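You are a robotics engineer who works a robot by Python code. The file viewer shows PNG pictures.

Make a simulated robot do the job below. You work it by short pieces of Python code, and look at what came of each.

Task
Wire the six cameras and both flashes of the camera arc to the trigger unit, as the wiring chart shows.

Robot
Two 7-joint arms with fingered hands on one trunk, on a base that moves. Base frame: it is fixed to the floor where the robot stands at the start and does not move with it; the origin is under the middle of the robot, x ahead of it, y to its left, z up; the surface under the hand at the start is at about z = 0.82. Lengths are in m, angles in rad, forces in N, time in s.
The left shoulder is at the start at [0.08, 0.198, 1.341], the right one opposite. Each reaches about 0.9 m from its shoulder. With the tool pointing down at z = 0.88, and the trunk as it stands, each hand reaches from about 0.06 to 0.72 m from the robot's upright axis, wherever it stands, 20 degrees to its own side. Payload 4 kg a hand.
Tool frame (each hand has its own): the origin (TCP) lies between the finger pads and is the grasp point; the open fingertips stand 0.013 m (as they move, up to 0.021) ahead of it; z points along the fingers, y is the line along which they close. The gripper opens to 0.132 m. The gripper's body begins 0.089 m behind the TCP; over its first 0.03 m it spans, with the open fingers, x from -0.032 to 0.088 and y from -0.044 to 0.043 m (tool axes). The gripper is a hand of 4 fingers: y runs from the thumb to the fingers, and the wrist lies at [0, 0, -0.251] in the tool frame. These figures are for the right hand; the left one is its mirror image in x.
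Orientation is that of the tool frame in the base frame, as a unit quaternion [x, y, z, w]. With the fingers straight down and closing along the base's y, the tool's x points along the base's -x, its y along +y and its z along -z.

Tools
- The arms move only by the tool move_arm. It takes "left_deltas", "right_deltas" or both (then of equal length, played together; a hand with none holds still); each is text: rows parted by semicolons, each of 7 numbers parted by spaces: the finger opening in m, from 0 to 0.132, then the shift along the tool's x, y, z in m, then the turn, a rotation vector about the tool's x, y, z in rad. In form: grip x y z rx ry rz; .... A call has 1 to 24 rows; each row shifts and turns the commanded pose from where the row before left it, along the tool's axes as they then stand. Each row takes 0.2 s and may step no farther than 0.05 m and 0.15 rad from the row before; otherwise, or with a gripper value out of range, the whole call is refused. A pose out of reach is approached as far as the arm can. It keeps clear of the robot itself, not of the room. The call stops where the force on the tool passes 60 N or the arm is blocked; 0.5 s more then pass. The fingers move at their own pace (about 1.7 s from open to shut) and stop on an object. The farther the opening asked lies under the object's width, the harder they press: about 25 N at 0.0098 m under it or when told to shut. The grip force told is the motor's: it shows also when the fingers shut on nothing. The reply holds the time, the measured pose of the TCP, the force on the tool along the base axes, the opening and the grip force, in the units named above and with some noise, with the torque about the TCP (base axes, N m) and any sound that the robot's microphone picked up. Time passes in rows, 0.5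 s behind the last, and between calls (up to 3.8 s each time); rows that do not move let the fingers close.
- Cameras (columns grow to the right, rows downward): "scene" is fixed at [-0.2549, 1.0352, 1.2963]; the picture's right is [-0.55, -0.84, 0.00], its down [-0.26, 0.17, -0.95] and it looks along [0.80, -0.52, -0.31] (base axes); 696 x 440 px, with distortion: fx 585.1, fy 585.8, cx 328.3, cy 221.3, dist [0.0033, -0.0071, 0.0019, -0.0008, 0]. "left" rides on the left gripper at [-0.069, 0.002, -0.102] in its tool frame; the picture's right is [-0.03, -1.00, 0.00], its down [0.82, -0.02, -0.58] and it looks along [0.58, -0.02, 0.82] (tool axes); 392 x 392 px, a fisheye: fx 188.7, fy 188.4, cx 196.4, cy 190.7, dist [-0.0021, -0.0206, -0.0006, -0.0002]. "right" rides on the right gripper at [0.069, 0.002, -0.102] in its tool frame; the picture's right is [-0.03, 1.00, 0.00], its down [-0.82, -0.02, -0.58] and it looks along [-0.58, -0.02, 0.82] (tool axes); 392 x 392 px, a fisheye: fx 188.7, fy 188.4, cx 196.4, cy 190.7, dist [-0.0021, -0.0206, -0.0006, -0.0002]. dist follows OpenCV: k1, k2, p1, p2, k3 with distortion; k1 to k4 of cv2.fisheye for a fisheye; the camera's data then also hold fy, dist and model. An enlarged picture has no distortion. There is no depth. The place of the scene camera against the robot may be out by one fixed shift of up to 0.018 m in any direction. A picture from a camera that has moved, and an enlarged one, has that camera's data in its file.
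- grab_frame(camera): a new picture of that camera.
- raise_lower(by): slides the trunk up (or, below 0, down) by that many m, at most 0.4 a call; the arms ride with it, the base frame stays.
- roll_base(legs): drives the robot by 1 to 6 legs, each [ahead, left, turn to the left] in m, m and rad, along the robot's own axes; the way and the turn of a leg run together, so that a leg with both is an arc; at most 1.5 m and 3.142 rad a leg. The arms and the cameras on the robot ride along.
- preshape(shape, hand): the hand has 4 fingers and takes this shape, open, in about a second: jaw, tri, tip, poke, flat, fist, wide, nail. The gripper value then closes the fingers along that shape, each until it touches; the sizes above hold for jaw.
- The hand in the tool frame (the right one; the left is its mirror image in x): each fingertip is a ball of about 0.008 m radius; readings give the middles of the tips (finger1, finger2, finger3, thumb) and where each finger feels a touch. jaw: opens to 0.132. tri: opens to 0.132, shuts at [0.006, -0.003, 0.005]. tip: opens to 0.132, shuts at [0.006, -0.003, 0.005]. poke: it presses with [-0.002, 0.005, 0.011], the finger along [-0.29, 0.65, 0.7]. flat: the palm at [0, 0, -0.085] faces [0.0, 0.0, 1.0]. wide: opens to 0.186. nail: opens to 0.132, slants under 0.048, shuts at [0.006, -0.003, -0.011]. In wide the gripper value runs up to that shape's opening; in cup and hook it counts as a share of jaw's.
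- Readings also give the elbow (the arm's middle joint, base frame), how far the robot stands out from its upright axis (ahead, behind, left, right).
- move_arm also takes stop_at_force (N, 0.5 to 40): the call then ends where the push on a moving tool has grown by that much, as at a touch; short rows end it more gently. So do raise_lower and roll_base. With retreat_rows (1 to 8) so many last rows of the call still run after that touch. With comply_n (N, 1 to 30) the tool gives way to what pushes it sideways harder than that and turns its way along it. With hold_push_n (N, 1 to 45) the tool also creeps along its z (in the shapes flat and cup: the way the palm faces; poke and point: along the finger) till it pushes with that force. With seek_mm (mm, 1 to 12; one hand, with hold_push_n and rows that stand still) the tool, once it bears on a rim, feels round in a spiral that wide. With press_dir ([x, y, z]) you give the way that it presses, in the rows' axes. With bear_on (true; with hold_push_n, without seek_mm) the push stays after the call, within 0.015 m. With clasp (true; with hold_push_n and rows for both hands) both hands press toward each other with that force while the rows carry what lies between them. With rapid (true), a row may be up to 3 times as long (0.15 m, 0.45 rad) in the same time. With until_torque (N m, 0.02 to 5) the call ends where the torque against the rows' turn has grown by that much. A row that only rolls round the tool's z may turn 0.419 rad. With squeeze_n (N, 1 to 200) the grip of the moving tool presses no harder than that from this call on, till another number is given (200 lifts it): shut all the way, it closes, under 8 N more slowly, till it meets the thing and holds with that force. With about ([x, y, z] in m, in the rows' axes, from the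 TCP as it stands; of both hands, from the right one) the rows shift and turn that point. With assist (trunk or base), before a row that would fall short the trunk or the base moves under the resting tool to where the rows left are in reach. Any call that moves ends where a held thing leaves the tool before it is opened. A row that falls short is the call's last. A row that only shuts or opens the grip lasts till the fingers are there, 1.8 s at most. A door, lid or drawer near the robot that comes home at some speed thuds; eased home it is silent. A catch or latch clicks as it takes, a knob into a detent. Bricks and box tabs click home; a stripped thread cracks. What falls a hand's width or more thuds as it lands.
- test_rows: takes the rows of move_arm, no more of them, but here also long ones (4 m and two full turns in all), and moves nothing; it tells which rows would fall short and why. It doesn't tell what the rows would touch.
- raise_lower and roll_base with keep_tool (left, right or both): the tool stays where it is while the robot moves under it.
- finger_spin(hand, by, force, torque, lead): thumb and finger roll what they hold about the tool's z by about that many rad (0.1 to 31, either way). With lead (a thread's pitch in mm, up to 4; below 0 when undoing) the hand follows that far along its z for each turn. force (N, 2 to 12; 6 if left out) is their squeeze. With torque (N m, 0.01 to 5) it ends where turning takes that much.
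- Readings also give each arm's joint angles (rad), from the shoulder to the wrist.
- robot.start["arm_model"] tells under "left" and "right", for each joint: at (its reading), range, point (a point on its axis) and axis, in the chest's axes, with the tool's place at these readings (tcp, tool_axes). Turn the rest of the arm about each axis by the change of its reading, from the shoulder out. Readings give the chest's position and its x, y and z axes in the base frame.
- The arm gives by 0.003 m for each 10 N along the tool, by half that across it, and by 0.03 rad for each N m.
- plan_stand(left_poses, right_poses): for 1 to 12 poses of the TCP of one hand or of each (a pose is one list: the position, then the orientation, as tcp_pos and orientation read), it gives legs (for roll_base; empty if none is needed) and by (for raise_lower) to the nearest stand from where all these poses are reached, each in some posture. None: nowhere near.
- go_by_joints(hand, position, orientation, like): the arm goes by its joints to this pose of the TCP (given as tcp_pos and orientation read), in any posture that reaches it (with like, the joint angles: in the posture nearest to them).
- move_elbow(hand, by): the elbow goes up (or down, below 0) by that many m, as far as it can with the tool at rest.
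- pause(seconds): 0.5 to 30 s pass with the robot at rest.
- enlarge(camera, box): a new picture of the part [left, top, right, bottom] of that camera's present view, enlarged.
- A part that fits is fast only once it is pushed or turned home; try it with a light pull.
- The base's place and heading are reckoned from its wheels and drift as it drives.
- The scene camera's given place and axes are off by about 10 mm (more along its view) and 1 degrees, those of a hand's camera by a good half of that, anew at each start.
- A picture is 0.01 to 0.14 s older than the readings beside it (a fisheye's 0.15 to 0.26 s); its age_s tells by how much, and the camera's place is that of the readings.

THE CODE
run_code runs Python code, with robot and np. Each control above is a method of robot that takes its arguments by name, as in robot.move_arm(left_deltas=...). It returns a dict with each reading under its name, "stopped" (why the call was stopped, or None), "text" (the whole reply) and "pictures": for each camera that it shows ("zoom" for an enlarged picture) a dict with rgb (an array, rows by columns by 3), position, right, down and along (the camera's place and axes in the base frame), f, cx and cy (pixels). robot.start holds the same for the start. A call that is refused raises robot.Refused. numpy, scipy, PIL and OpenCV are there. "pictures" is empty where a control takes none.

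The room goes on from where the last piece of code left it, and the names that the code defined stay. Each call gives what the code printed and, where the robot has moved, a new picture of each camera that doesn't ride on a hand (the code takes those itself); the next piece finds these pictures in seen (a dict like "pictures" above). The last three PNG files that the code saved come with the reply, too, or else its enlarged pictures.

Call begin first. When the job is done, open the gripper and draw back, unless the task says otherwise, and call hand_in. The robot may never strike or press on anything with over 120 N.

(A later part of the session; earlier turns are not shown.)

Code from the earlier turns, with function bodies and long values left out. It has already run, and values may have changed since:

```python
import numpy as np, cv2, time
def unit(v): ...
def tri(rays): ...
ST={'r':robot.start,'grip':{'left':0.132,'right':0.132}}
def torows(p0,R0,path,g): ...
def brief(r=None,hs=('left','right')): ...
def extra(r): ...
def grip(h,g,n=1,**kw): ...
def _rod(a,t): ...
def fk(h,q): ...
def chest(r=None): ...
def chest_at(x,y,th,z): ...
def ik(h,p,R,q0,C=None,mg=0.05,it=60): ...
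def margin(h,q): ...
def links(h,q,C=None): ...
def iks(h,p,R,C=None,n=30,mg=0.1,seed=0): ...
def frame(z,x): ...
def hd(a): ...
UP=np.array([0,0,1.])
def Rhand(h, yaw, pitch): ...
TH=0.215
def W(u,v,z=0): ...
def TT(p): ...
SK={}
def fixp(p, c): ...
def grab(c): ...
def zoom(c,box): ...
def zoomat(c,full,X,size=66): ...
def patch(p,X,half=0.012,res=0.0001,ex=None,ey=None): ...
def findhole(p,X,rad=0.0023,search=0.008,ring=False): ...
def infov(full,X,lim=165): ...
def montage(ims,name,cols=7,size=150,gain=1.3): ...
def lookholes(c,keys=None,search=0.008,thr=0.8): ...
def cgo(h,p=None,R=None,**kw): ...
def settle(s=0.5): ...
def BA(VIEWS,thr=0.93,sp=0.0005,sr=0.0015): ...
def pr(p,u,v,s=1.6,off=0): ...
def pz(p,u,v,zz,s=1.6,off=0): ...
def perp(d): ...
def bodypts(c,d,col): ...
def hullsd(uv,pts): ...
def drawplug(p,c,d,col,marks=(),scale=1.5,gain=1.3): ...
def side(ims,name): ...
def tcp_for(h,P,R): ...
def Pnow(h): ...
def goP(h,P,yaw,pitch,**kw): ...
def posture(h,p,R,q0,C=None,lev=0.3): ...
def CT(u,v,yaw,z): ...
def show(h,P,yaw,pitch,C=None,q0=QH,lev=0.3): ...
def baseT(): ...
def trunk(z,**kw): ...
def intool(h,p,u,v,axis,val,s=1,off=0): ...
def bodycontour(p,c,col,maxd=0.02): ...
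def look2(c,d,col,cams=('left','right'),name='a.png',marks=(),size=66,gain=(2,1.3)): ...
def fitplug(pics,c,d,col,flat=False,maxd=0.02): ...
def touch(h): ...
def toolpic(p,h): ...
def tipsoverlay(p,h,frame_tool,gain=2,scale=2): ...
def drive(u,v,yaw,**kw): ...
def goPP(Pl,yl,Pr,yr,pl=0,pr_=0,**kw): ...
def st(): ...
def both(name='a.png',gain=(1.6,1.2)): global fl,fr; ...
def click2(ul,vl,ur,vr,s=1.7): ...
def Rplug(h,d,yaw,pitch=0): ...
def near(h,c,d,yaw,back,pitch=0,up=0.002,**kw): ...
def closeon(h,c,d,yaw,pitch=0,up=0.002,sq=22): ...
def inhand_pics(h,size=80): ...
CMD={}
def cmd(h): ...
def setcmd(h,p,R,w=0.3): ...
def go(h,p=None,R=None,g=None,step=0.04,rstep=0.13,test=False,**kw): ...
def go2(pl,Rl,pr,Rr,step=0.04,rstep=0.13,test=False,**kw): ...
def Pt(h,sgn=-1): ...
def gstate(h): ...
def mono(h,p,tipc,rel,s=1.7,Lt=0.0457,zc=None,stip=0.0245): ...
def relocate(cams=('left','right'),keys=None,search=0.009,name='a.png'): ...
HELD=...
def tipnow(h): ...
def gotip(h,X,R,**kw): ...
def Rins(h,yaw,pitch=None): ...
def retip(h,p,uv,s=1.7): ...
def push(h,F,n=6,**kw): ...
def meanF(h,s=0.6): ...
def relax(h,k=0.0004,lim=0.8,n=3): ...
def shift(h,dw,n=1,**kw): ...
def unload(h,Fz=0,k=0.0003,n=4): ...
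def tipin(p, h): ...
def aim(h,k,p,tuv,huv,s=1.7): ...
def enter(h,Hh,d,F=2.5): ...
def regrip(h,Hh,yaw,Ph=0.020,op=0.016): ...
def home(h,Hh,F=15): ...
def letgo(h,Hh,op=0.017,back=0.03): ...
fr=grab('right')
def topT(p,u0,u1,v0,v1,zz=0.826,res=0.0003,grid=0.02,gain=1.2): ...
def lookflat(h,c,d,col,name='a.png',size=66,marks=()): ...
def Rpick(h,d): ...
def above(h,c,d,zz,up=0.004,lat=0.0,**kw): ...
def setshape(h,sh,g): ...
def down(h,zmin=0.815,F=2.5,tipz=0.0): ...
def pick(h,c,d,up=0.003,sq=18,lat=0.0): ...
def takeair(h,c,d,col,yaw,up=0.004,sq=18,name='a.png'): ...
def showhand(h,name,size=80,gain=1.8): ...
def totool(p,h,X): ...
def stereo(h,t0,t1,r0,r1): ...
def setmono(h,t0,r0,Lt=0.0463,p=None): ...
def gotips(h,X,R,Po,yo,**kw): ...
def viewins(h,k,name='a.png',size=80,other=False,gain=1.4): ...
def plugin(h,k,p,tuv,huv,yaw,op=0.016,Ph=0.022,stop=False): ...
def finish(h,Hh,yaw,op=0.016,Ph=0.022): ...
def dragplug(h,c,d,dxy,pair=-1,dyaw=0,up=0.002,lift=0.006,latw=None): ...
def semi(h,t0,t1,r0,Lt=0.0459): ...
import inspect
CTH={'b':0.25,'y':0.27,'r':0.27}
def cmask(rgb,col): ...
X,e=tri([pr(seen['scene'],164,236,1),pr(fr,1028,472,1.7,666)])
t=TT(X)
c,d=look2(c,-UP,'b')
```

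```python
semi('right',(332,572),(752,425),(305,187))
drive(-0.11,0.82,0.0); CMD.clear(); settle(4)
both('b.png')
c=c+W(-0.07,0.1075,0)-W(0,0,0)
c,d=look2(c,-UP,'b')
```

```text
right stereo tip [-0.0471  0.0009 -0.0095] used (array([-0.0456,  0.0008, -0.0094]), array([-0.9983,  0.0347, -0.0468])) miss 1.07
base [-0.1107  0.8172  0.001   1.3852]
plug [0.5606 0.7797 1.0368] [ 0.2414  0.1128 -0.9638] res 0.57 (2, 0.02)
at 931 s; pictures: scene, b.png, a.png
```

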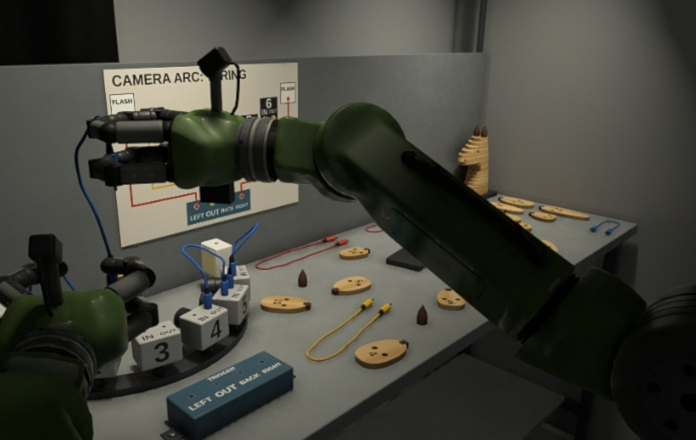

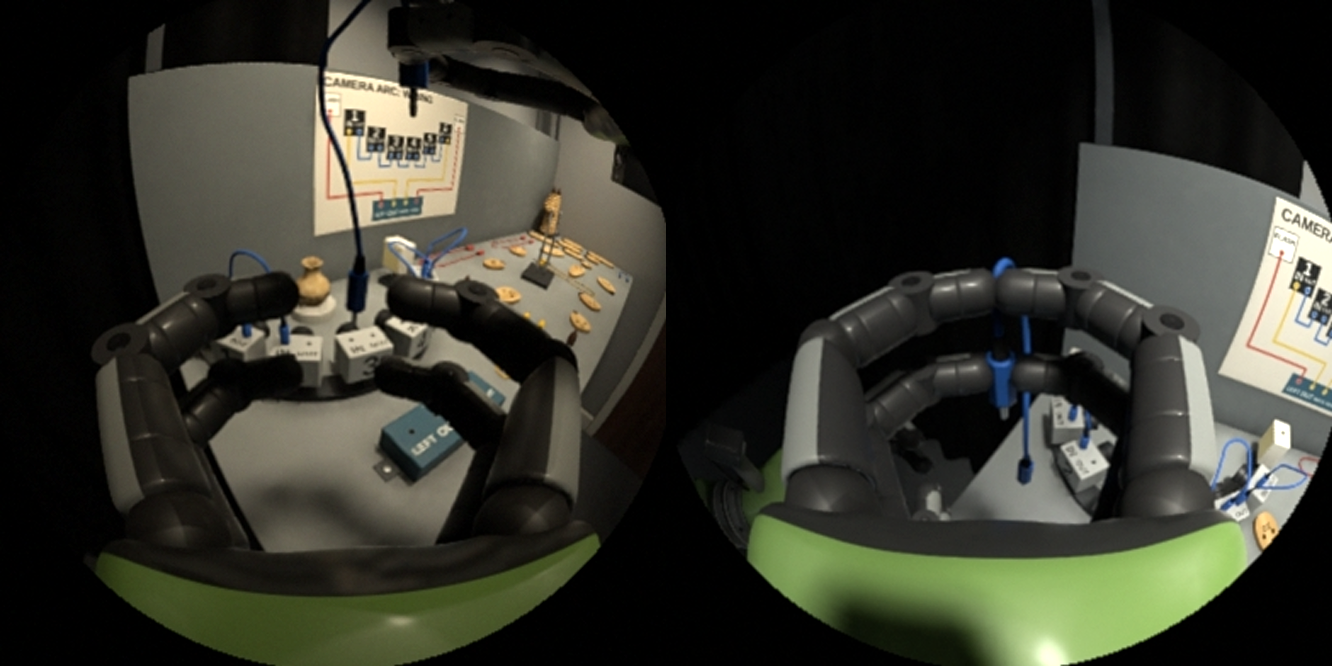

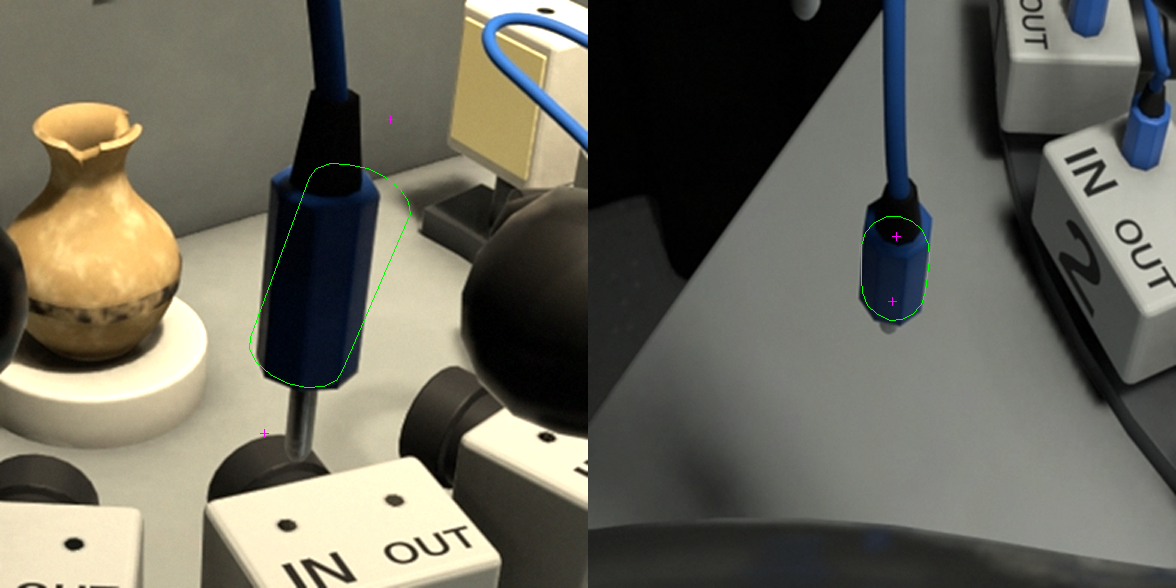

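```python
CTH['b']=0.09
c,d=look2(c,-UP,'b')
```

```text
plug [0.5622 0.7803 1.0368] [-0.0126  0.0081 -0.9999] res 0.40 (2, 0.59)
at 931 s; pictures: a.png
```

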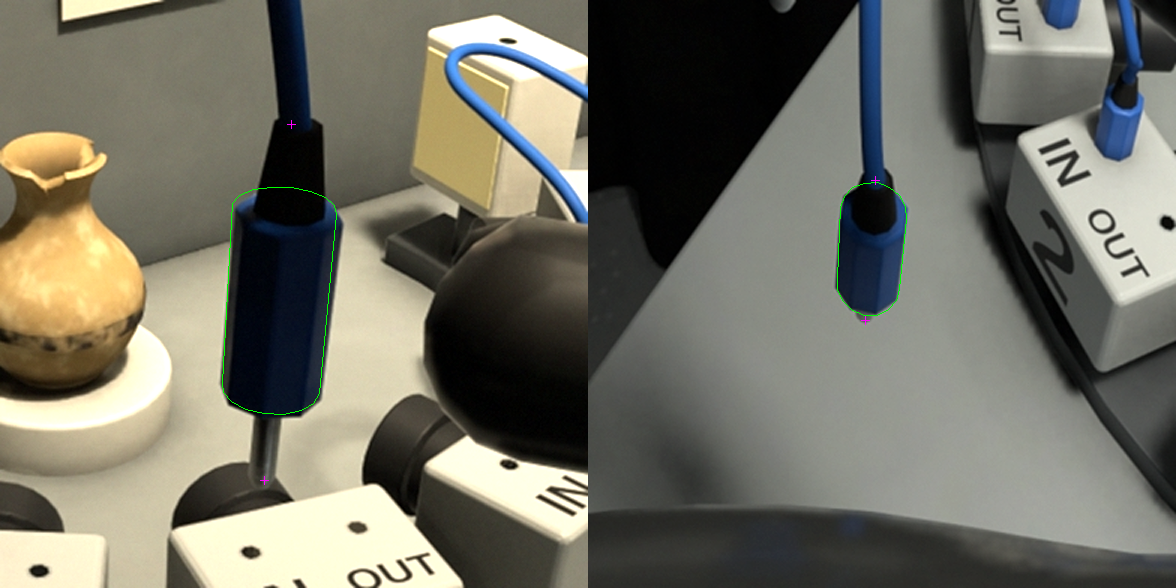

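```python
ok=takeair('left',c,d,'b',-0.6); print(ok)
showhand('left','b.png',gain=2.5); st()
```

```text
plug [0.5622 0.7803 1.0369] [-0.0119  0.005  -0.9999] res 0.39 (2, 0.55)
plug [0.5603 0.78   1.0355] [ 0.1491 -0.081  -0.9855] res 0.46 (1, 0)
plug [0.5684 0.7779 1.0333] [ 0.0543  0.0153 -0.9984] res 0.19 (2, 4.96)
plug [0.5643 0.7764 1.0309] [ 0.0542 -0.0052 -0.9985] res 0.27 (1, 0)
plug [0.5644 0.7765 1.0309] [ 0.054  -0.0085 -0.9985] res 0.26 (1, 0)
err [-0.2103 -1.4763 -0.3792]
left NO GRIP None
False
left P [0.5649 0.7772 1.0349] yaw -0.59 pitch -0.05 q [-0.255, 0.017, 0.361, 1.213, 1.761, -0.393, -0.003] F [-0.1, -0.4, -0.8] w 0.0 touch None
right P [0.5336 0.7829 1.17  ] yaw 0.55 pitch 0.00 q [-0.108, -0.169, 0.553, 1.672, 0.988, -0.749, 1.084] F [0.0, -0.8, -0.5] w 0.0003 touch [None, [-0.0189, 0.0064, -0.0116], [-0.0177, -0.0065, -0.0121], None]
t 941.9 base [-0.1107  0.8172  0.001   1.3843] []
at 944 s; pictures: scene, a.png, b.png
```

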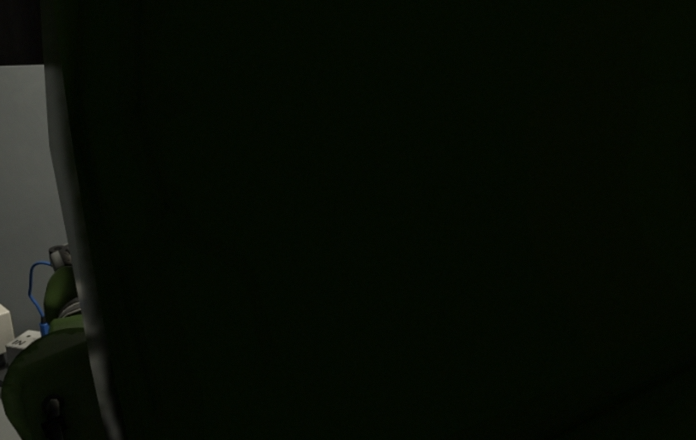

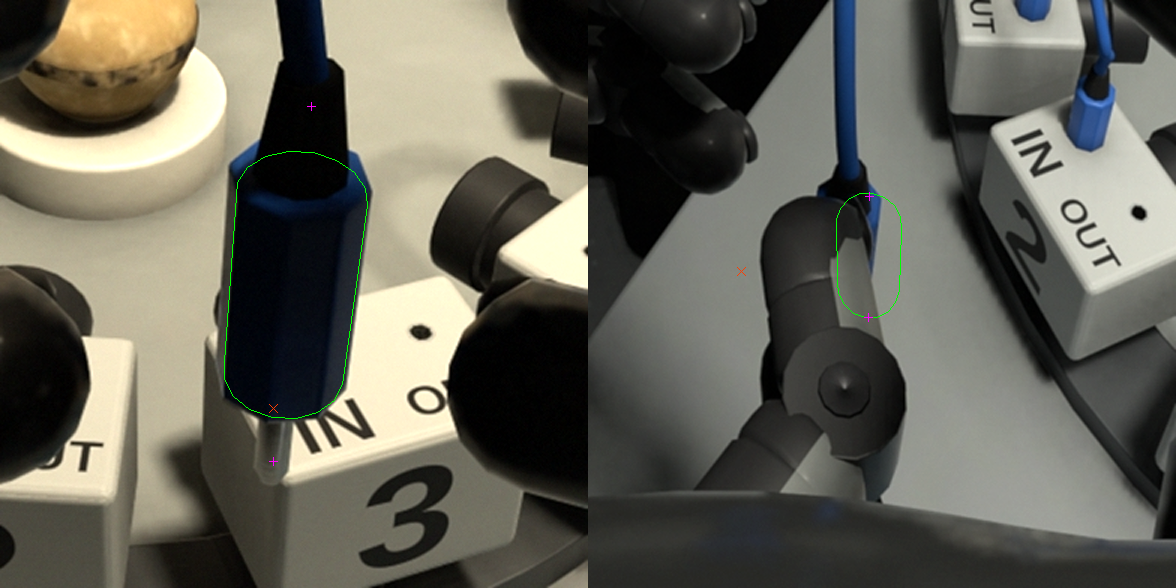

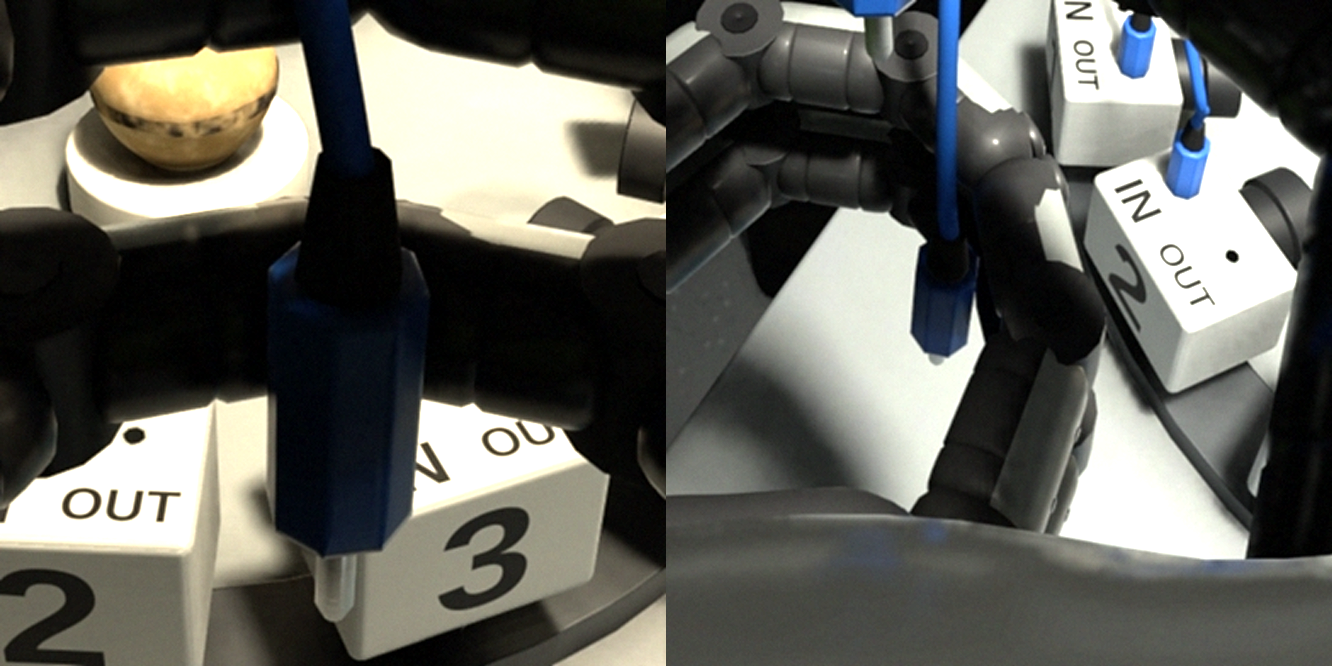

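```python
def takeair(h,c,d,col,yaw,up=0.004,sq=18,name='a.png',dist=0.04,fwd=0.0):
    near(h,c,d,yaw,dist,up=up)
    for i in range(6):
        settle(0.9); c_,d_=look2(c,d,col,marks=[Pnow(h)],name=name); mv=np.linalg.norm(c_-c); c,d=c_,d_
        if i>0 and mv<0.0007: break
    ST['air']=(c,d)
    return grabair(h,c,d,yaw,up,sq,fwd)
def grabair(h,c,d,yaw,up=0.004,sq=18,fwd=0.0):
    near(h,c,d,yaw,0.015,up=up,step=0.01)
    R=near(h,c,d,yaw,-fwd,up=up,step=0.005); settle(); print('err',R.T@(c-up*d-Pnow(h))*1000)
    grip(h,0.0,n=3,squeeze_n=4); a=gstate(h)
    if a is None or abs(a)>0.002: return False
    grip(h,0.0,n=2,squeeze_n=10); gstate(h); grip(h,0.0,n=2,squeeze_n=sq); settle(); a=gstate(h)
    return a is not None and abs(a)<0.0015
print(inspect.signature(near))
grip('left',0.028,n=2)
c=W(0.5622,0.7803,1.0369); d=-UP
near('left',c,d,-0.6,0.05,up=0.004,step=0.008); settle(3)
c,d=look2(c,d,'b')
```

```text
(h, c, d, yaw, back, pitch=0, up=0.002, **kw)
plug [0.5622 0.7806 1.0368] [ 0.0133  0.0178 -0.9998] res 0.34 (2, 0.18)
at 953 s; pictures: scene, a.png
```

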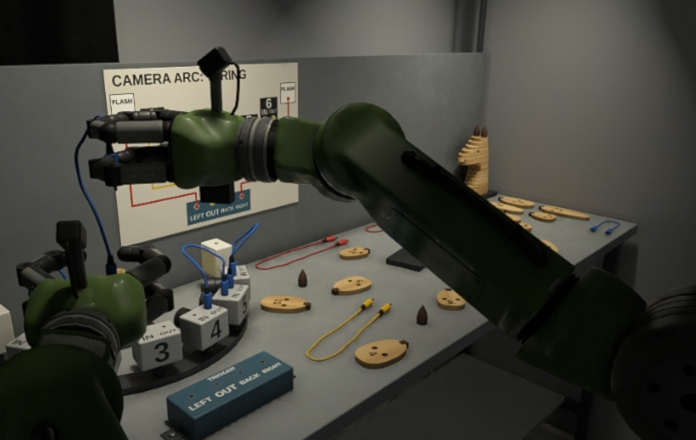

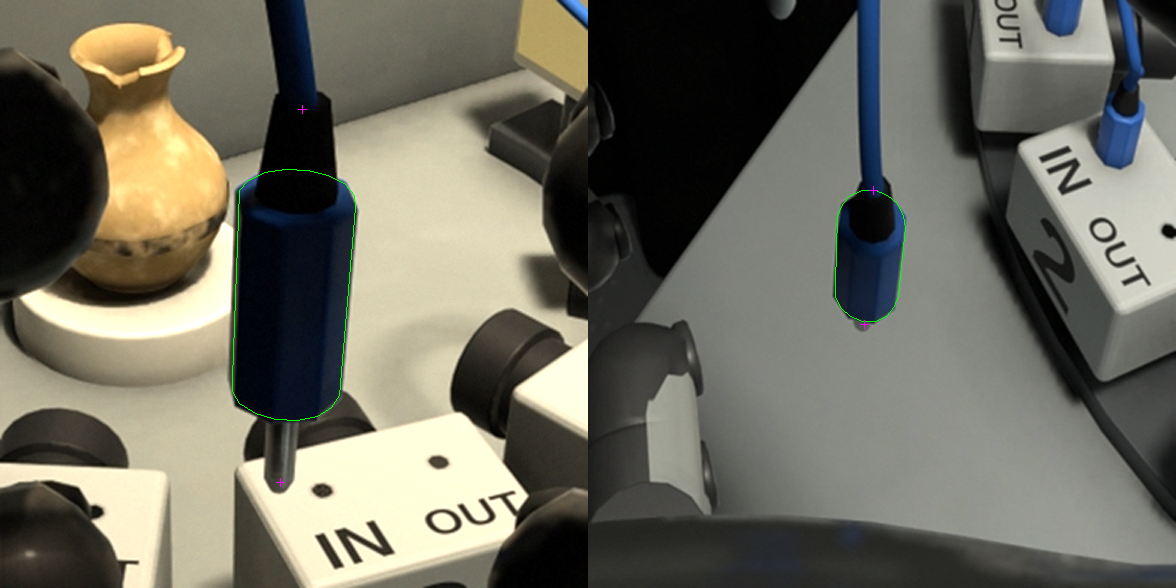

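```python
ok=grabair('left',c,d,-0.6); print(ok)
showhand('left','b.png',gain=2.5); st()
```

```text
err [ 0.8843  0.7483 -0.1871]
left grip: ahead of pads -2.6 mm, skew -0.6, z -14.1, x 17.8, halfgap 10.6, gf 4 Q None None
False
left P [0.5619 0.7797 1.0417] yaw -0.60 pitch 0.00 q [-0.246, -0.066, 0.524, 1.169, 1.52, -0.412, 0.244] F [0.1, -0.1, -0.4] w 0.0033 touch [None, [0.0189, 0.0049, -0.0144], [0.0167, -0.0041, -0.0138], None]
right P [0.5336 0.783  1.17  ] yaw 0.55 pitch -0.00 q [-0.108, -0.168, 0.553, 1.67, 0.986, -0.749, 1.084] F [-0.5, -0.7, -0.5] w 0.0003 touch [None, [-0.0192, 0.0062, -0.0115], [-0.0177, -0.0058, -0.0123], None]
t 958.8 base [-0.1107  0.8172  0.001   1.3843] []
at 960 s; pictures: scene, b.png
```

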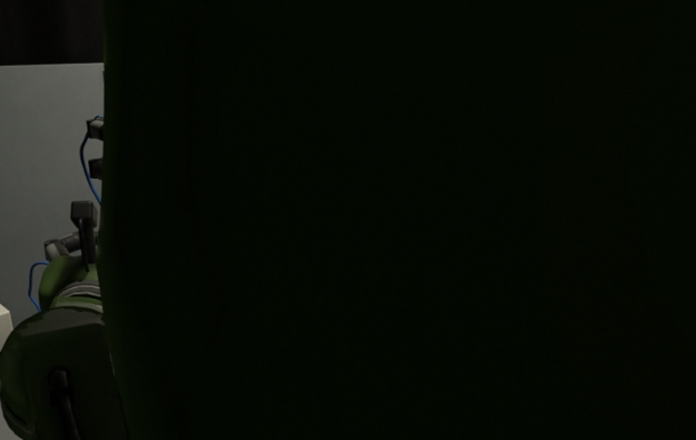

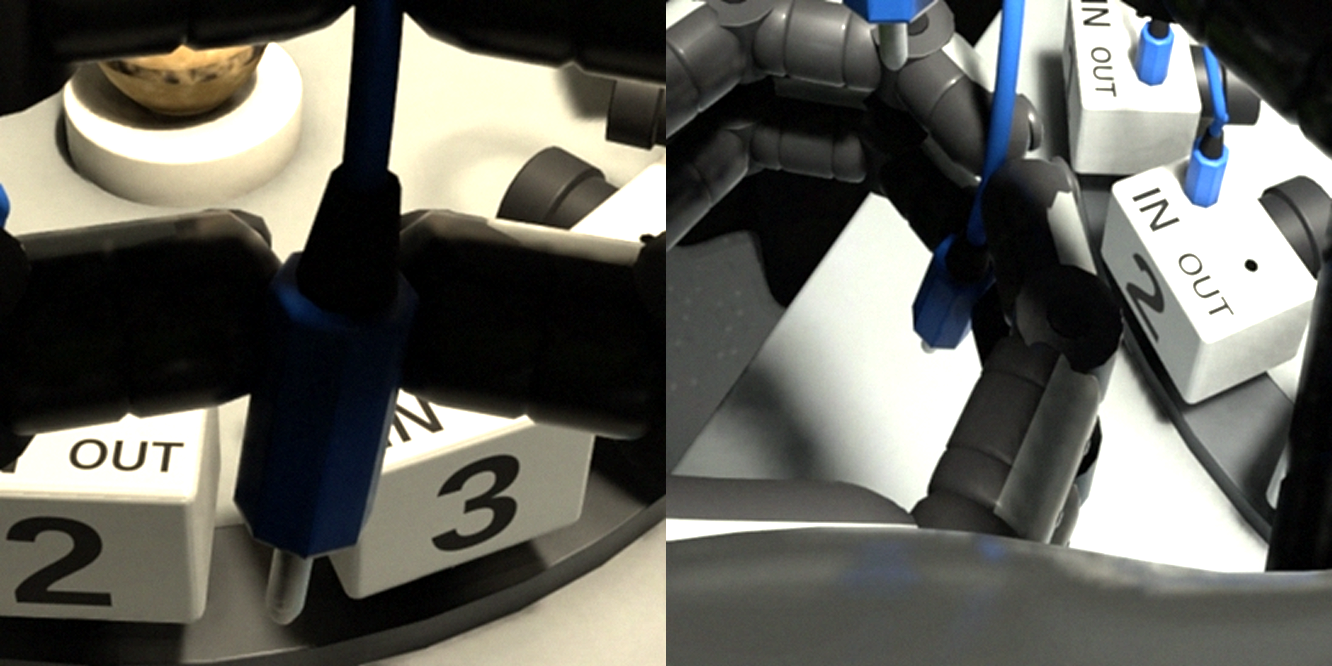

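```python
def closeair(h,sq=18):
    grip(h,0.0,n=3,squeeze_n=4); a=gstate(h)
    if a is None or abs(a)>0.002: return False
    grip(h,0.0,n=2,squeeze_n=10); gstate(h); grip(h,0.0,n=2,squeeze_n=sq); settle(); a=gstate(h)
    return a is not None and abs(a)<0.0015
grip('left',0.026,n=2); p,R=cmd('left'); go('left',p-0.0028*R[:,2]+0.0007*R[:,1]-0.0008*UP,R); settle(3.5)
showhand('left','a.png',gain=2.5)
ok=closeair('left'); print(ok)
showhand('left','b.png',gain=2.5); st()
```

```text
left grip: ahead of pads -0.5 mm, skew 1.6, z -11.4, x 18.6, halfgap 11.7, gf 4 Q None None
left grip: ahead of pads -0.3 mm, skew 1.6, z -12.0, x 18.6, halfgap 11.1, gf 10 Q None None
left grip: ahead of pads 0.4 mm, skew 1.4, z -11.4, x 18.6, halfgap 11.2, gf 18 Q None None
True
left P [0.5598 0.7827 1.0409] yaw -0.60 pitch 0.00 q [-0.241, -0.073, 0.522, 1.176, 1.525, -0.417, 0.243] F [-0.5, 0.3, -0.4] w 0.0 touch [None, [0.019, 0.0065, -0.0107], [0.0183, -0.0059, -0.0121], None]
right P [0.5335 0.783  1.17  ] yaw 0.55 pitch 0.00 q [-0.108, -0.169, 0.553, 1.672, 0.986, -0.749, 1.084] F [-0.4, 0.2, 0.5] w 0.0003 touch [None, [-0.0188, 0.0057, -0.0121], [-0.0177, -0.0056, -0.0119], None]
t 973.9 base [-0.1107  0.8172  0.001   1.3843] []
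at 974 s; pictures: scene, a.png, b.png
```

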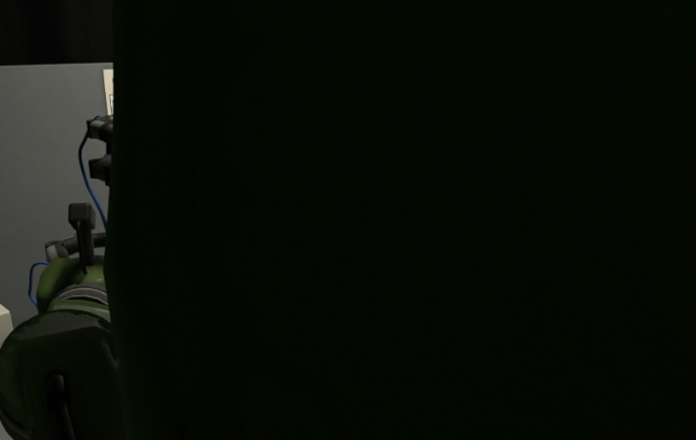

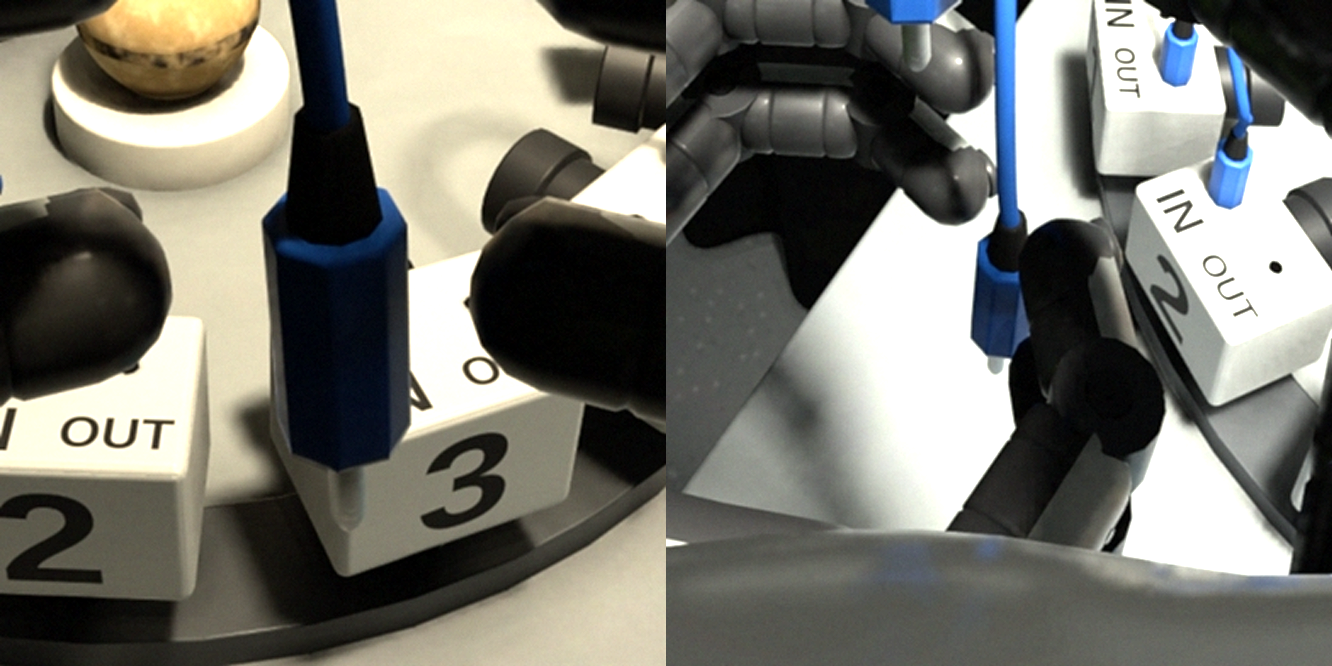

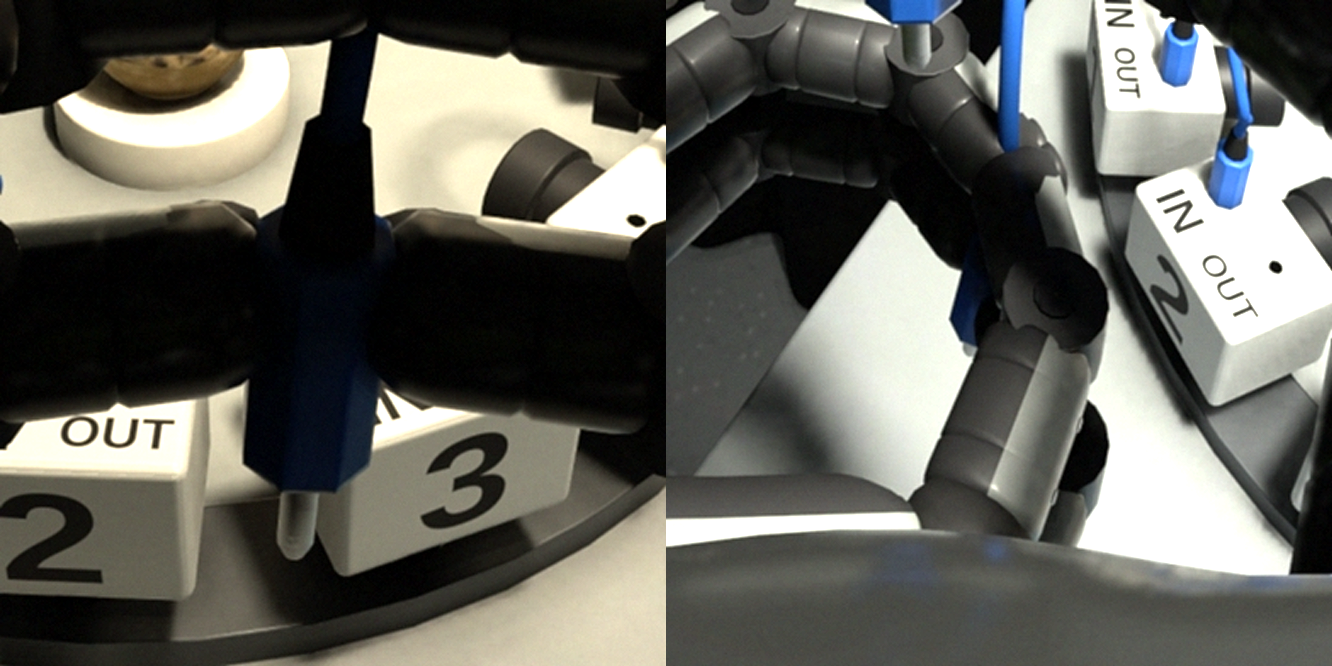

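```python
goPP((0.585,0.84,1.10),-0.6,(0.56,0.755,1.14),0.6,step=0.012,rstep=0.06)
goPP((0.60,0.825,1.155),-0.6,(0.57,0.765,1.075),0.6,step=0.012,rstep=0.06); settle()
gstate('left');gstate('right')
showhand('left','b.png',gain=2.2)
```

```text
left grip: ahead of pads -0.3 mm, skew 0.3, z -12.1, x 18.5, halfgap 11.2, gf 18 Q None None
right grip: ahead of pads 0.0 mm, skew 0.4, z -11.6, x -18.5, halfgap 11.1, gf 18 Q None None
at 979 s; pictures: scene, b.png
```

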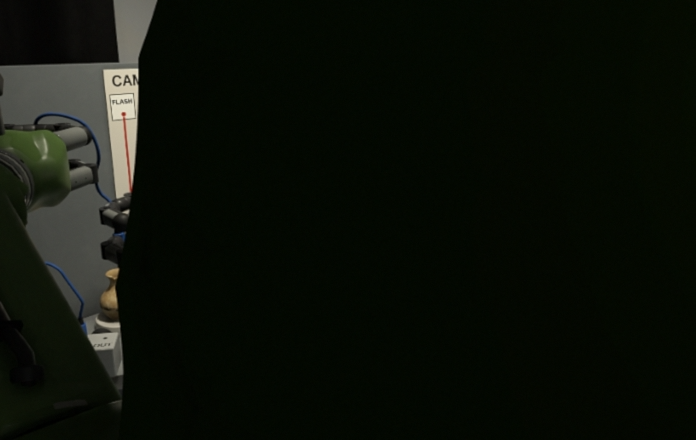

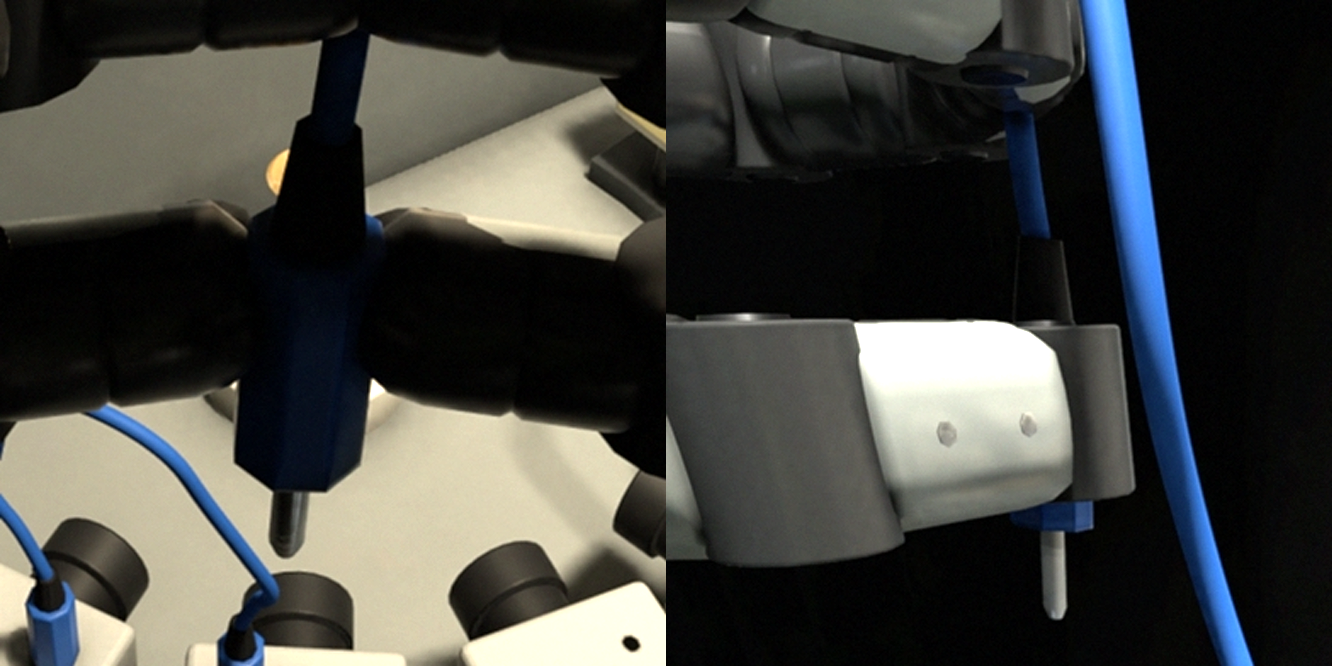

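```python
stereo('left',(285,542),(1054,609),(331,128),(1037,238)); print(HELD['left'])
semi('left',(285,542),(1054,609),(331,128))
goPP((0.599,0.856,1.12),-0.3,(0.575,0.762,1.10),0.65,step=0.012,rstep=0.06)
goPP((0.599,0.856,1.09),-0.1,(0.575,0.762,1.115),0.65,step=0.012,rstep=0.06)
drive(-0.04,0.72,0.0); CMD.clear()
trunk(1.29); settle(); CMD.clear()
st(); gstate('left');gstate('right')
relocate(search=0.015,name='b.png'); both('a.png')
```

```text
left tip [ 0.0488  0.0021 -0.0167] dir [ 0.9934  0.0506 -0.1027] len 0.0468 axis z at pads -0.0137 miss 0.06 0.18
(array([ 0.0488,  0.0021, -0.0167]), array([ 0.9934,  0.0506, -0.1027]))
left stereo tip [ 0.0488  0.0021 -0.0167] used (array([ 0.0496,  0.002 , -0.016 ]), array([ 0.9867,  0.056 , -0.1523])) miss 0.06
base [-0.039   0.7182 -0.004   1.3833]
left P [0.6671 0.7589 0.9984] yaw -0.10 pitch -0.00 q [-0.335, -0.307, 1.62, 0.033, 0.735, 0.384, 0.672] F [0.4, 0.2, 0.3] w 0.0 touch [None, [0.0185, 0.0063, -0.0116], [0.0175, -0.0055, -0.0124], None]
right P [0.6433 0.6639 1.0218] yaw 0.65 pitch -0.01 q [0.007, 0.044, 0.361, 1.468, 1.428, -0.831, 0.682] F [-0.1, -0.1, -0.5] w 0.0 touch [None, [-0.0189, 0.0055, -0.0117], [-0.0174, -0.0064, -0.0124], None]
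t 989.4 base [-0.039   0.7182 -0.004   1.2892] []
left grip: ahead of pads -0.2 mm, skew 0.8, z -12.0, x 18.0, halfgap 11.2, gf 18 Q None None
right grip: ahead of pads -0.5 mm, skew 0.7, z -12.1, x -18.1, halfgap 11.1, gf 18 Q None None
shift [ 0.0099 -0.0076] rot -0.0145 [('lFR', [0.0, -1.5]), ('r1I', [0.4, 1.7]), ('r3O', [-0.2, -0.3])]
at 989 s; pictures: scene, b.png, a.png
```

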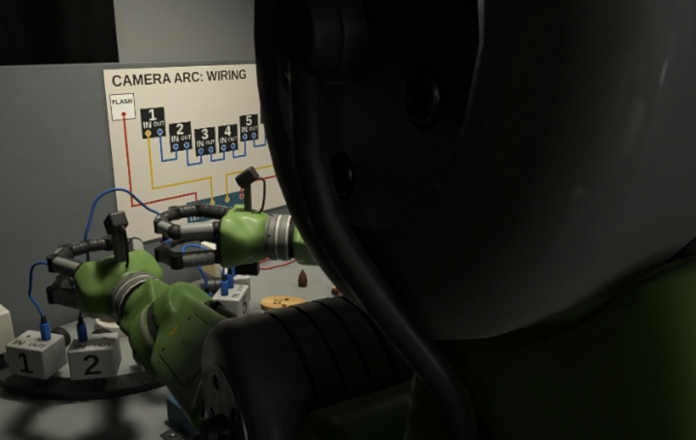

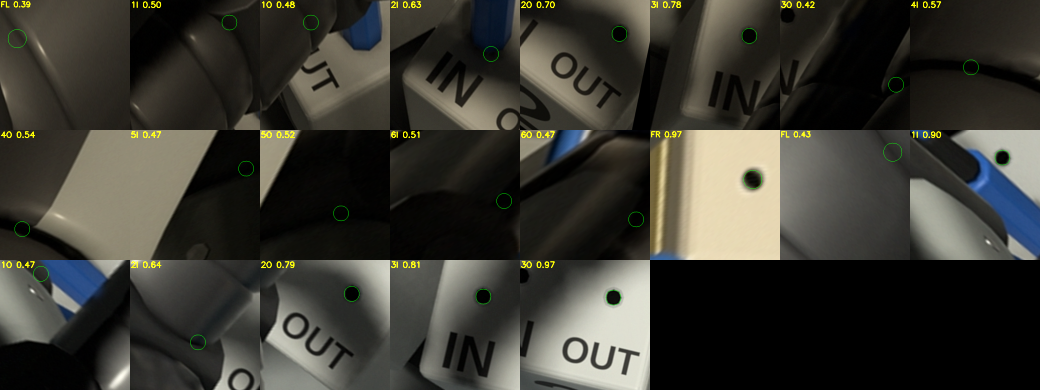

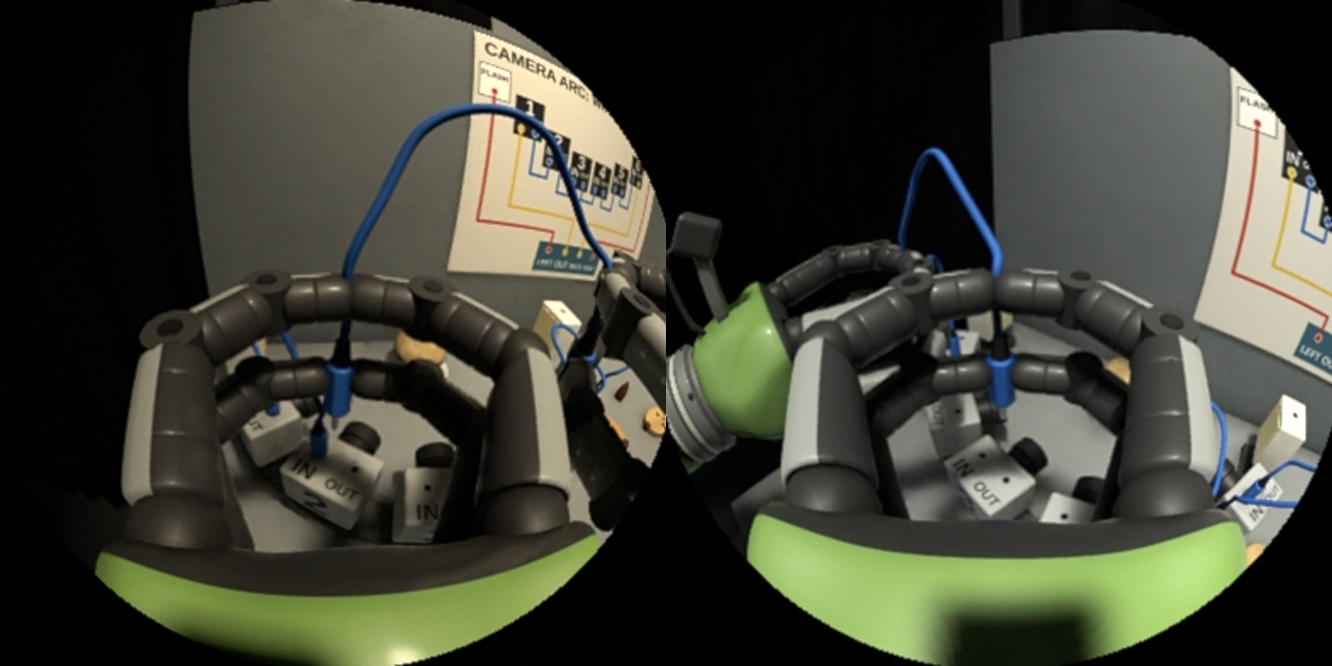

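```python
print(TT(SK['2O']),TT(SK['3I']),TT(SK['3O']),TT(SK['4O']))
print([j['range'] for j in robot.start['arm_model']['left']['joints']] if 'joints' in robot.start['arm_model']['left'] else robot.start['arm_model']['left'])
HELD['left']=(np.array([0.0492,0.002,-0.0162]),unit(np.array([0.99,0.053,-0.12])))
Ri=Rins('left',-0.05)
t=TT(SK['2O'])
Pw=(t[0]-0.022,t[1]-0.092,1.0)
gotips('left',SK['2O']+0.03*UP-0.012*hd(TH),Ri,(Pw[0],Pw[1],1.01),0.65)
gotips('left',SK['2O']+0.007*UP,Ri,Pw,0.65); settle()
st(); both('b.png'); pics=viewins('left','2O',gain=2)
```

```text
[0.6807 0.7442 0.8972] [0.6595 0.6994 0.8973] [0.653  0.6722 0.8973] [0.6569 0.5951 0.8972]
{'at': [0.70284, -0.18797, 1.48562, 0.63547, 0.98541, -2.50228, 1.85284], 'range': [[-1.8675, 1.8675], [-1.15192, 2.16421], [-0.45379, 1.65806], [0.03491, 2.56563], [-2.86234, 2.86234], [-2.86234, 2.86234], [-3.00197, 3.00197]], 'point': [[0.0763, 0.1952, 0.1007], [0.0766, 0.1954, 0.0007], [0.0531, 0.1753, -0.1644], [0.1839, 0.2862, -0.1745], [0.2633, 0.3534, -0.1733], [0.4111, 0.4787, -0.0991], [0.4115, 0.479, -0.1691]], 'axis': [[-0.0025, -0.0016, 1.0], [0.6464, -0.763, 0.0004], [0.6464, -0.763, 0.0004], [0.6464, -0.763, 0.0004], [-0.7125, -0.6039, -0.3573], [-0.2441, -0.8336, 0.4956], [-0.0045, -0.0042, 1.0]], 'slides': [False, False, False, False, False, False, False], 'tcp': [0.4123, 0.4798, -0.3505], 'tool_axes': [[-1.0, 0.0009, -0.0045], [0.0009, 1.0, 0.0042], [0.0045, 0.0042, -1.0]]}
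left P [0.684  0.7434 0.9334] yaw -0.05 pitch -0.12 q [-0.382, -0.035, 1.04, 0.241, 0.504, 0.653, 0.822] F [-0.3, -0.7, -0.5] w 0.0 touch [None, [0.0189, 0.0055, -0.012], [0.018, -0.0056, -0.012], None]
right P [0.6592 0.6531 1.0003] yaw 0.65 pitch 0.00 q [0.033, 0.026, 0.49, 1.265, 1.536, -0.831, 0.543] F [-0.3, -0.1, 0.2] w 0.0 touch [None, [-0.0189, 0.006, -0.012], [-0.0179, -0.0056, -0.0117], None]
t 992.6 base [-0.0391  0.7182 -0.004   1.285 ] []
at 993 s; pictures: scene, b.png, a.png
```

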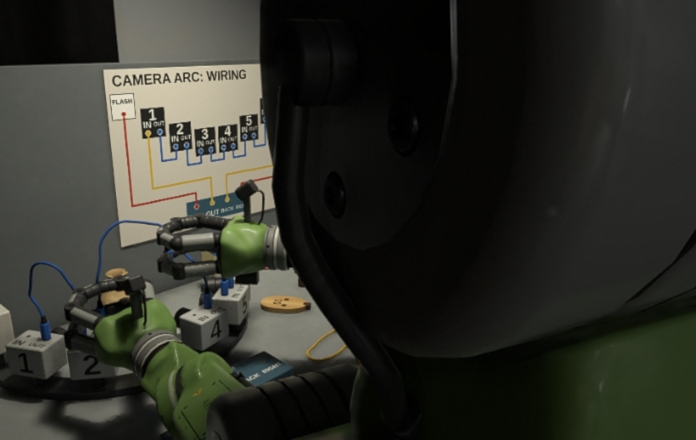

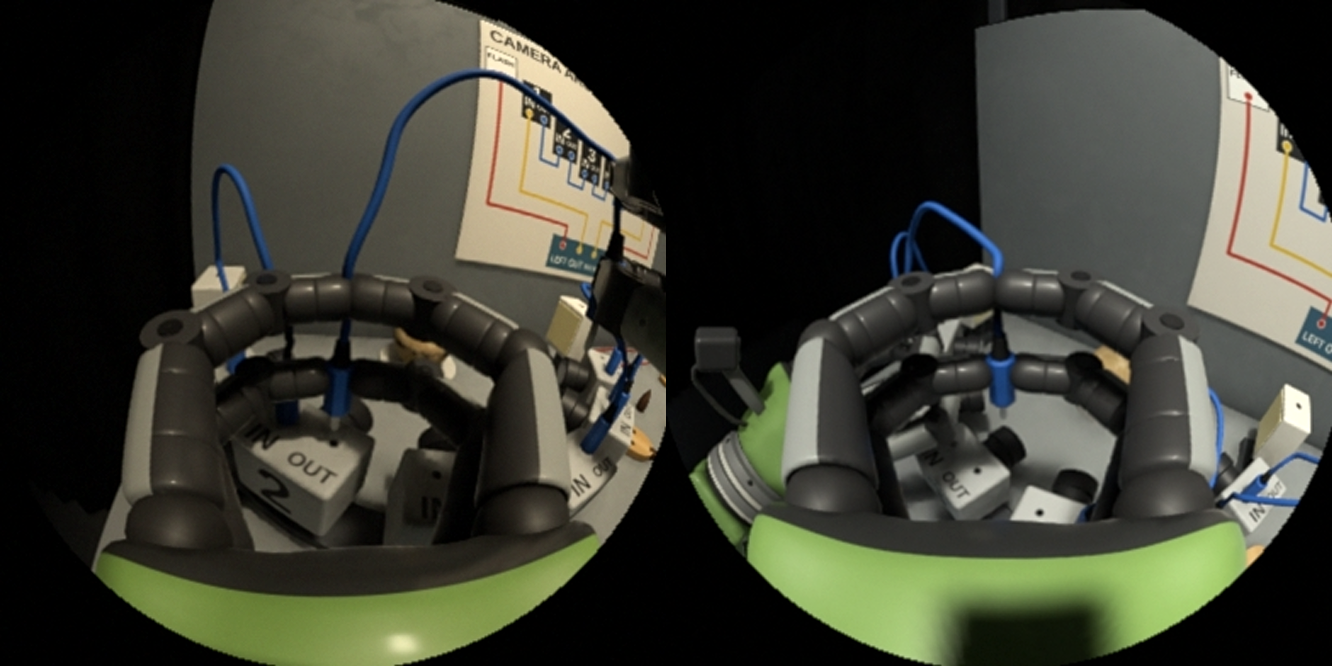

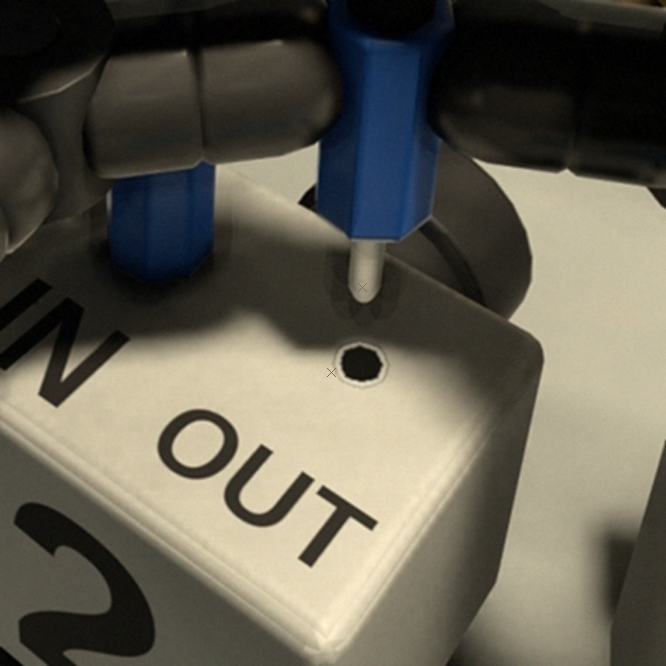

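```python
Hh=pz(pics[0],361,363,SK['2O'][2],1.7); print((Hh-SK['2O'])*1000,(tipnow('left')-SK['2O'])*1000)
Ri=Rins('left',-0.05,pitch=-0.05)
gotip('left',SK['2O']+0.007*UP,Ri,step=0.004,rstep=0.03); settle()
st(); pics=viewins('left','2O',gain=2)
```

```text
[ 1.7966 -2.9323  0.    ] [ 1.4071 -0.6637  6.3932]
left P [0.6858 0.7442 0.9332] yaw -0.05 pitch -0.05 q [-0.377, -0.086, 1.121, 0.262, 0.682, 0.531, 0.707] F [0.7, -0.7, 0.2] w 0.0 touch [None, [0.0198, 0.0059, -0.0126], [0.0177, -0.0062, -0.0127], None]
right P [0.6586 0.6533 0.9995] yaw 0.65 pitch 0.00 q [0.033, 0.024, 0.497, 1.267, 1.527, -0.833, 0.555] F [0.7, 0.1, -1.2] w 0.0 touch [None, [-0.0183, 0.0064, -0.0118], [-0.0185, -0.0059, -0.0115], None]
t 994.0 base [-0.039   0.7182 -0.004   1.2816] []
at 994 s; pictures: scene, a.png
```

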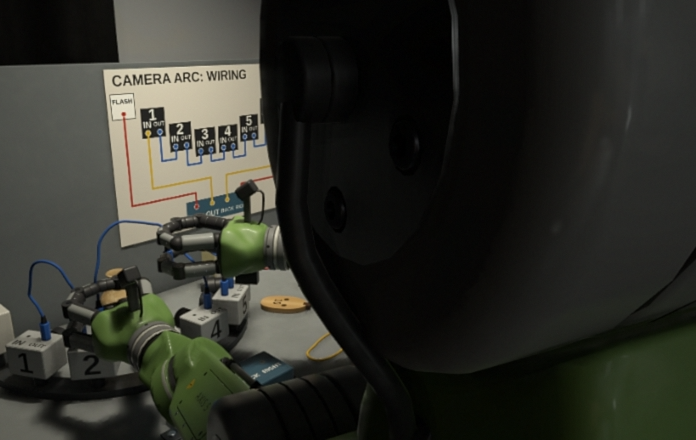

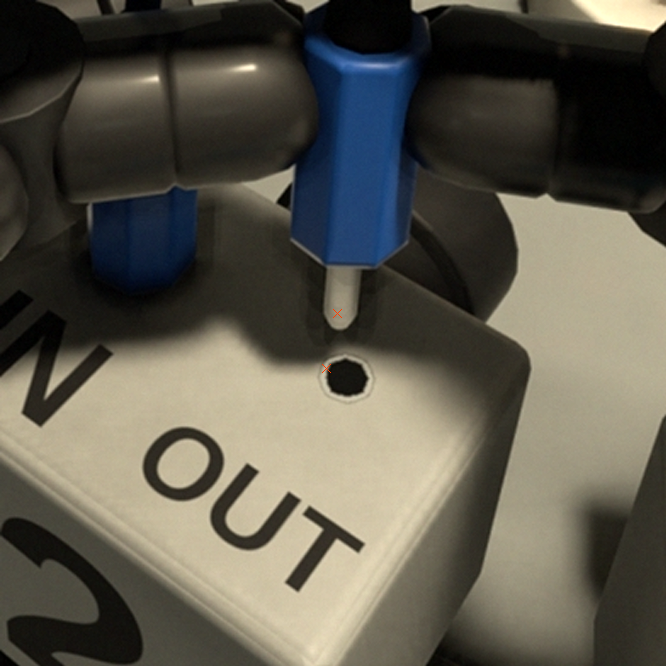

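```python
ok=plugin('left','2O',pics[0],(341,314),(346,377),0.03,op=0.015); print(ok); st()
```

```text
hole-tip [-1.9229 -1.4351 -7.3183] hole-map [-0.6471 -2.2069  0.    ]
STOP stopped in row 14 (left hand): the force on the tool changed by as much as was asked; the commanded pose now lies on the row's line, as far along as the tool got
tip depth -3.6 F [0.37, -0.15, 0.68]
moved [-0.7 -0.4 -2.9] F [-0.04, -0.21, 3.36] [0.4, -0.8, 2.4] M [-0.05, 0.09, -0.03] []
left grip: ahead of pads -0.4 mm, skew 0.1, z -12.2, x 18.8, halfgap 10.6, gf 18 Q None None
depth -6.5
 unloaded F [0.11 0.36 2.38] P z 0.9201
 regrip err [ 0.3046  0.8818 -0.5144]
left grip: ahead of pads -0.6 mm, skew 0.2, z -11.1, x 18.3, halfgap 11.9, gf 5 Q None None
 F [ 1.24  0.78 -0.22]
 F [0.83 0.43 0.33]
moved [ 0.1 -0.5 -7.1] F [-1.21, 1.01, 9.93] [-1.8, 1.4, 13.4] M [-0.01, 0.19, -0.02] ['heard: snap']
left grip: ahead of pads 0.0 mm, skew 0.0, z -11.9, x 17.9, halfgap 10.6, gf 23 Q None None
SNAP P above top 15.1 [None, [0.0186, 0.0061, -0.0119], [0.0172, -0.006, -0.0119], None]
 unloaded F [-0.41 -0.74  6.4 ] P z 0.9127
True
left P [0.6494 0.7414 0.9112] yaw 0.03 pitch -0.00 q [-0.454, -0.182, 1.157, 0.293, 0.874, 0.654, 0.44] F [-0.5, -0.8, 0.2] w 0.0155 touch None
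right P [0.6583 0.6536 0.9999] yaw 0.65 pitch 0.00 q [0.033, 0.014, 0.518, 1.241, 1.543, -0.827, 0.531] F [-0.8, -0.5, -1.1] w 0.0 touch [None, [-0.0192, 0.0055, -0.0119], [-0.0178, -0.0058, -0.0114], None]
t 1018.9 base [-0.039   0.7182 -0.004   1.2845] []
at 1019 s; pictures: scene, a.png
```

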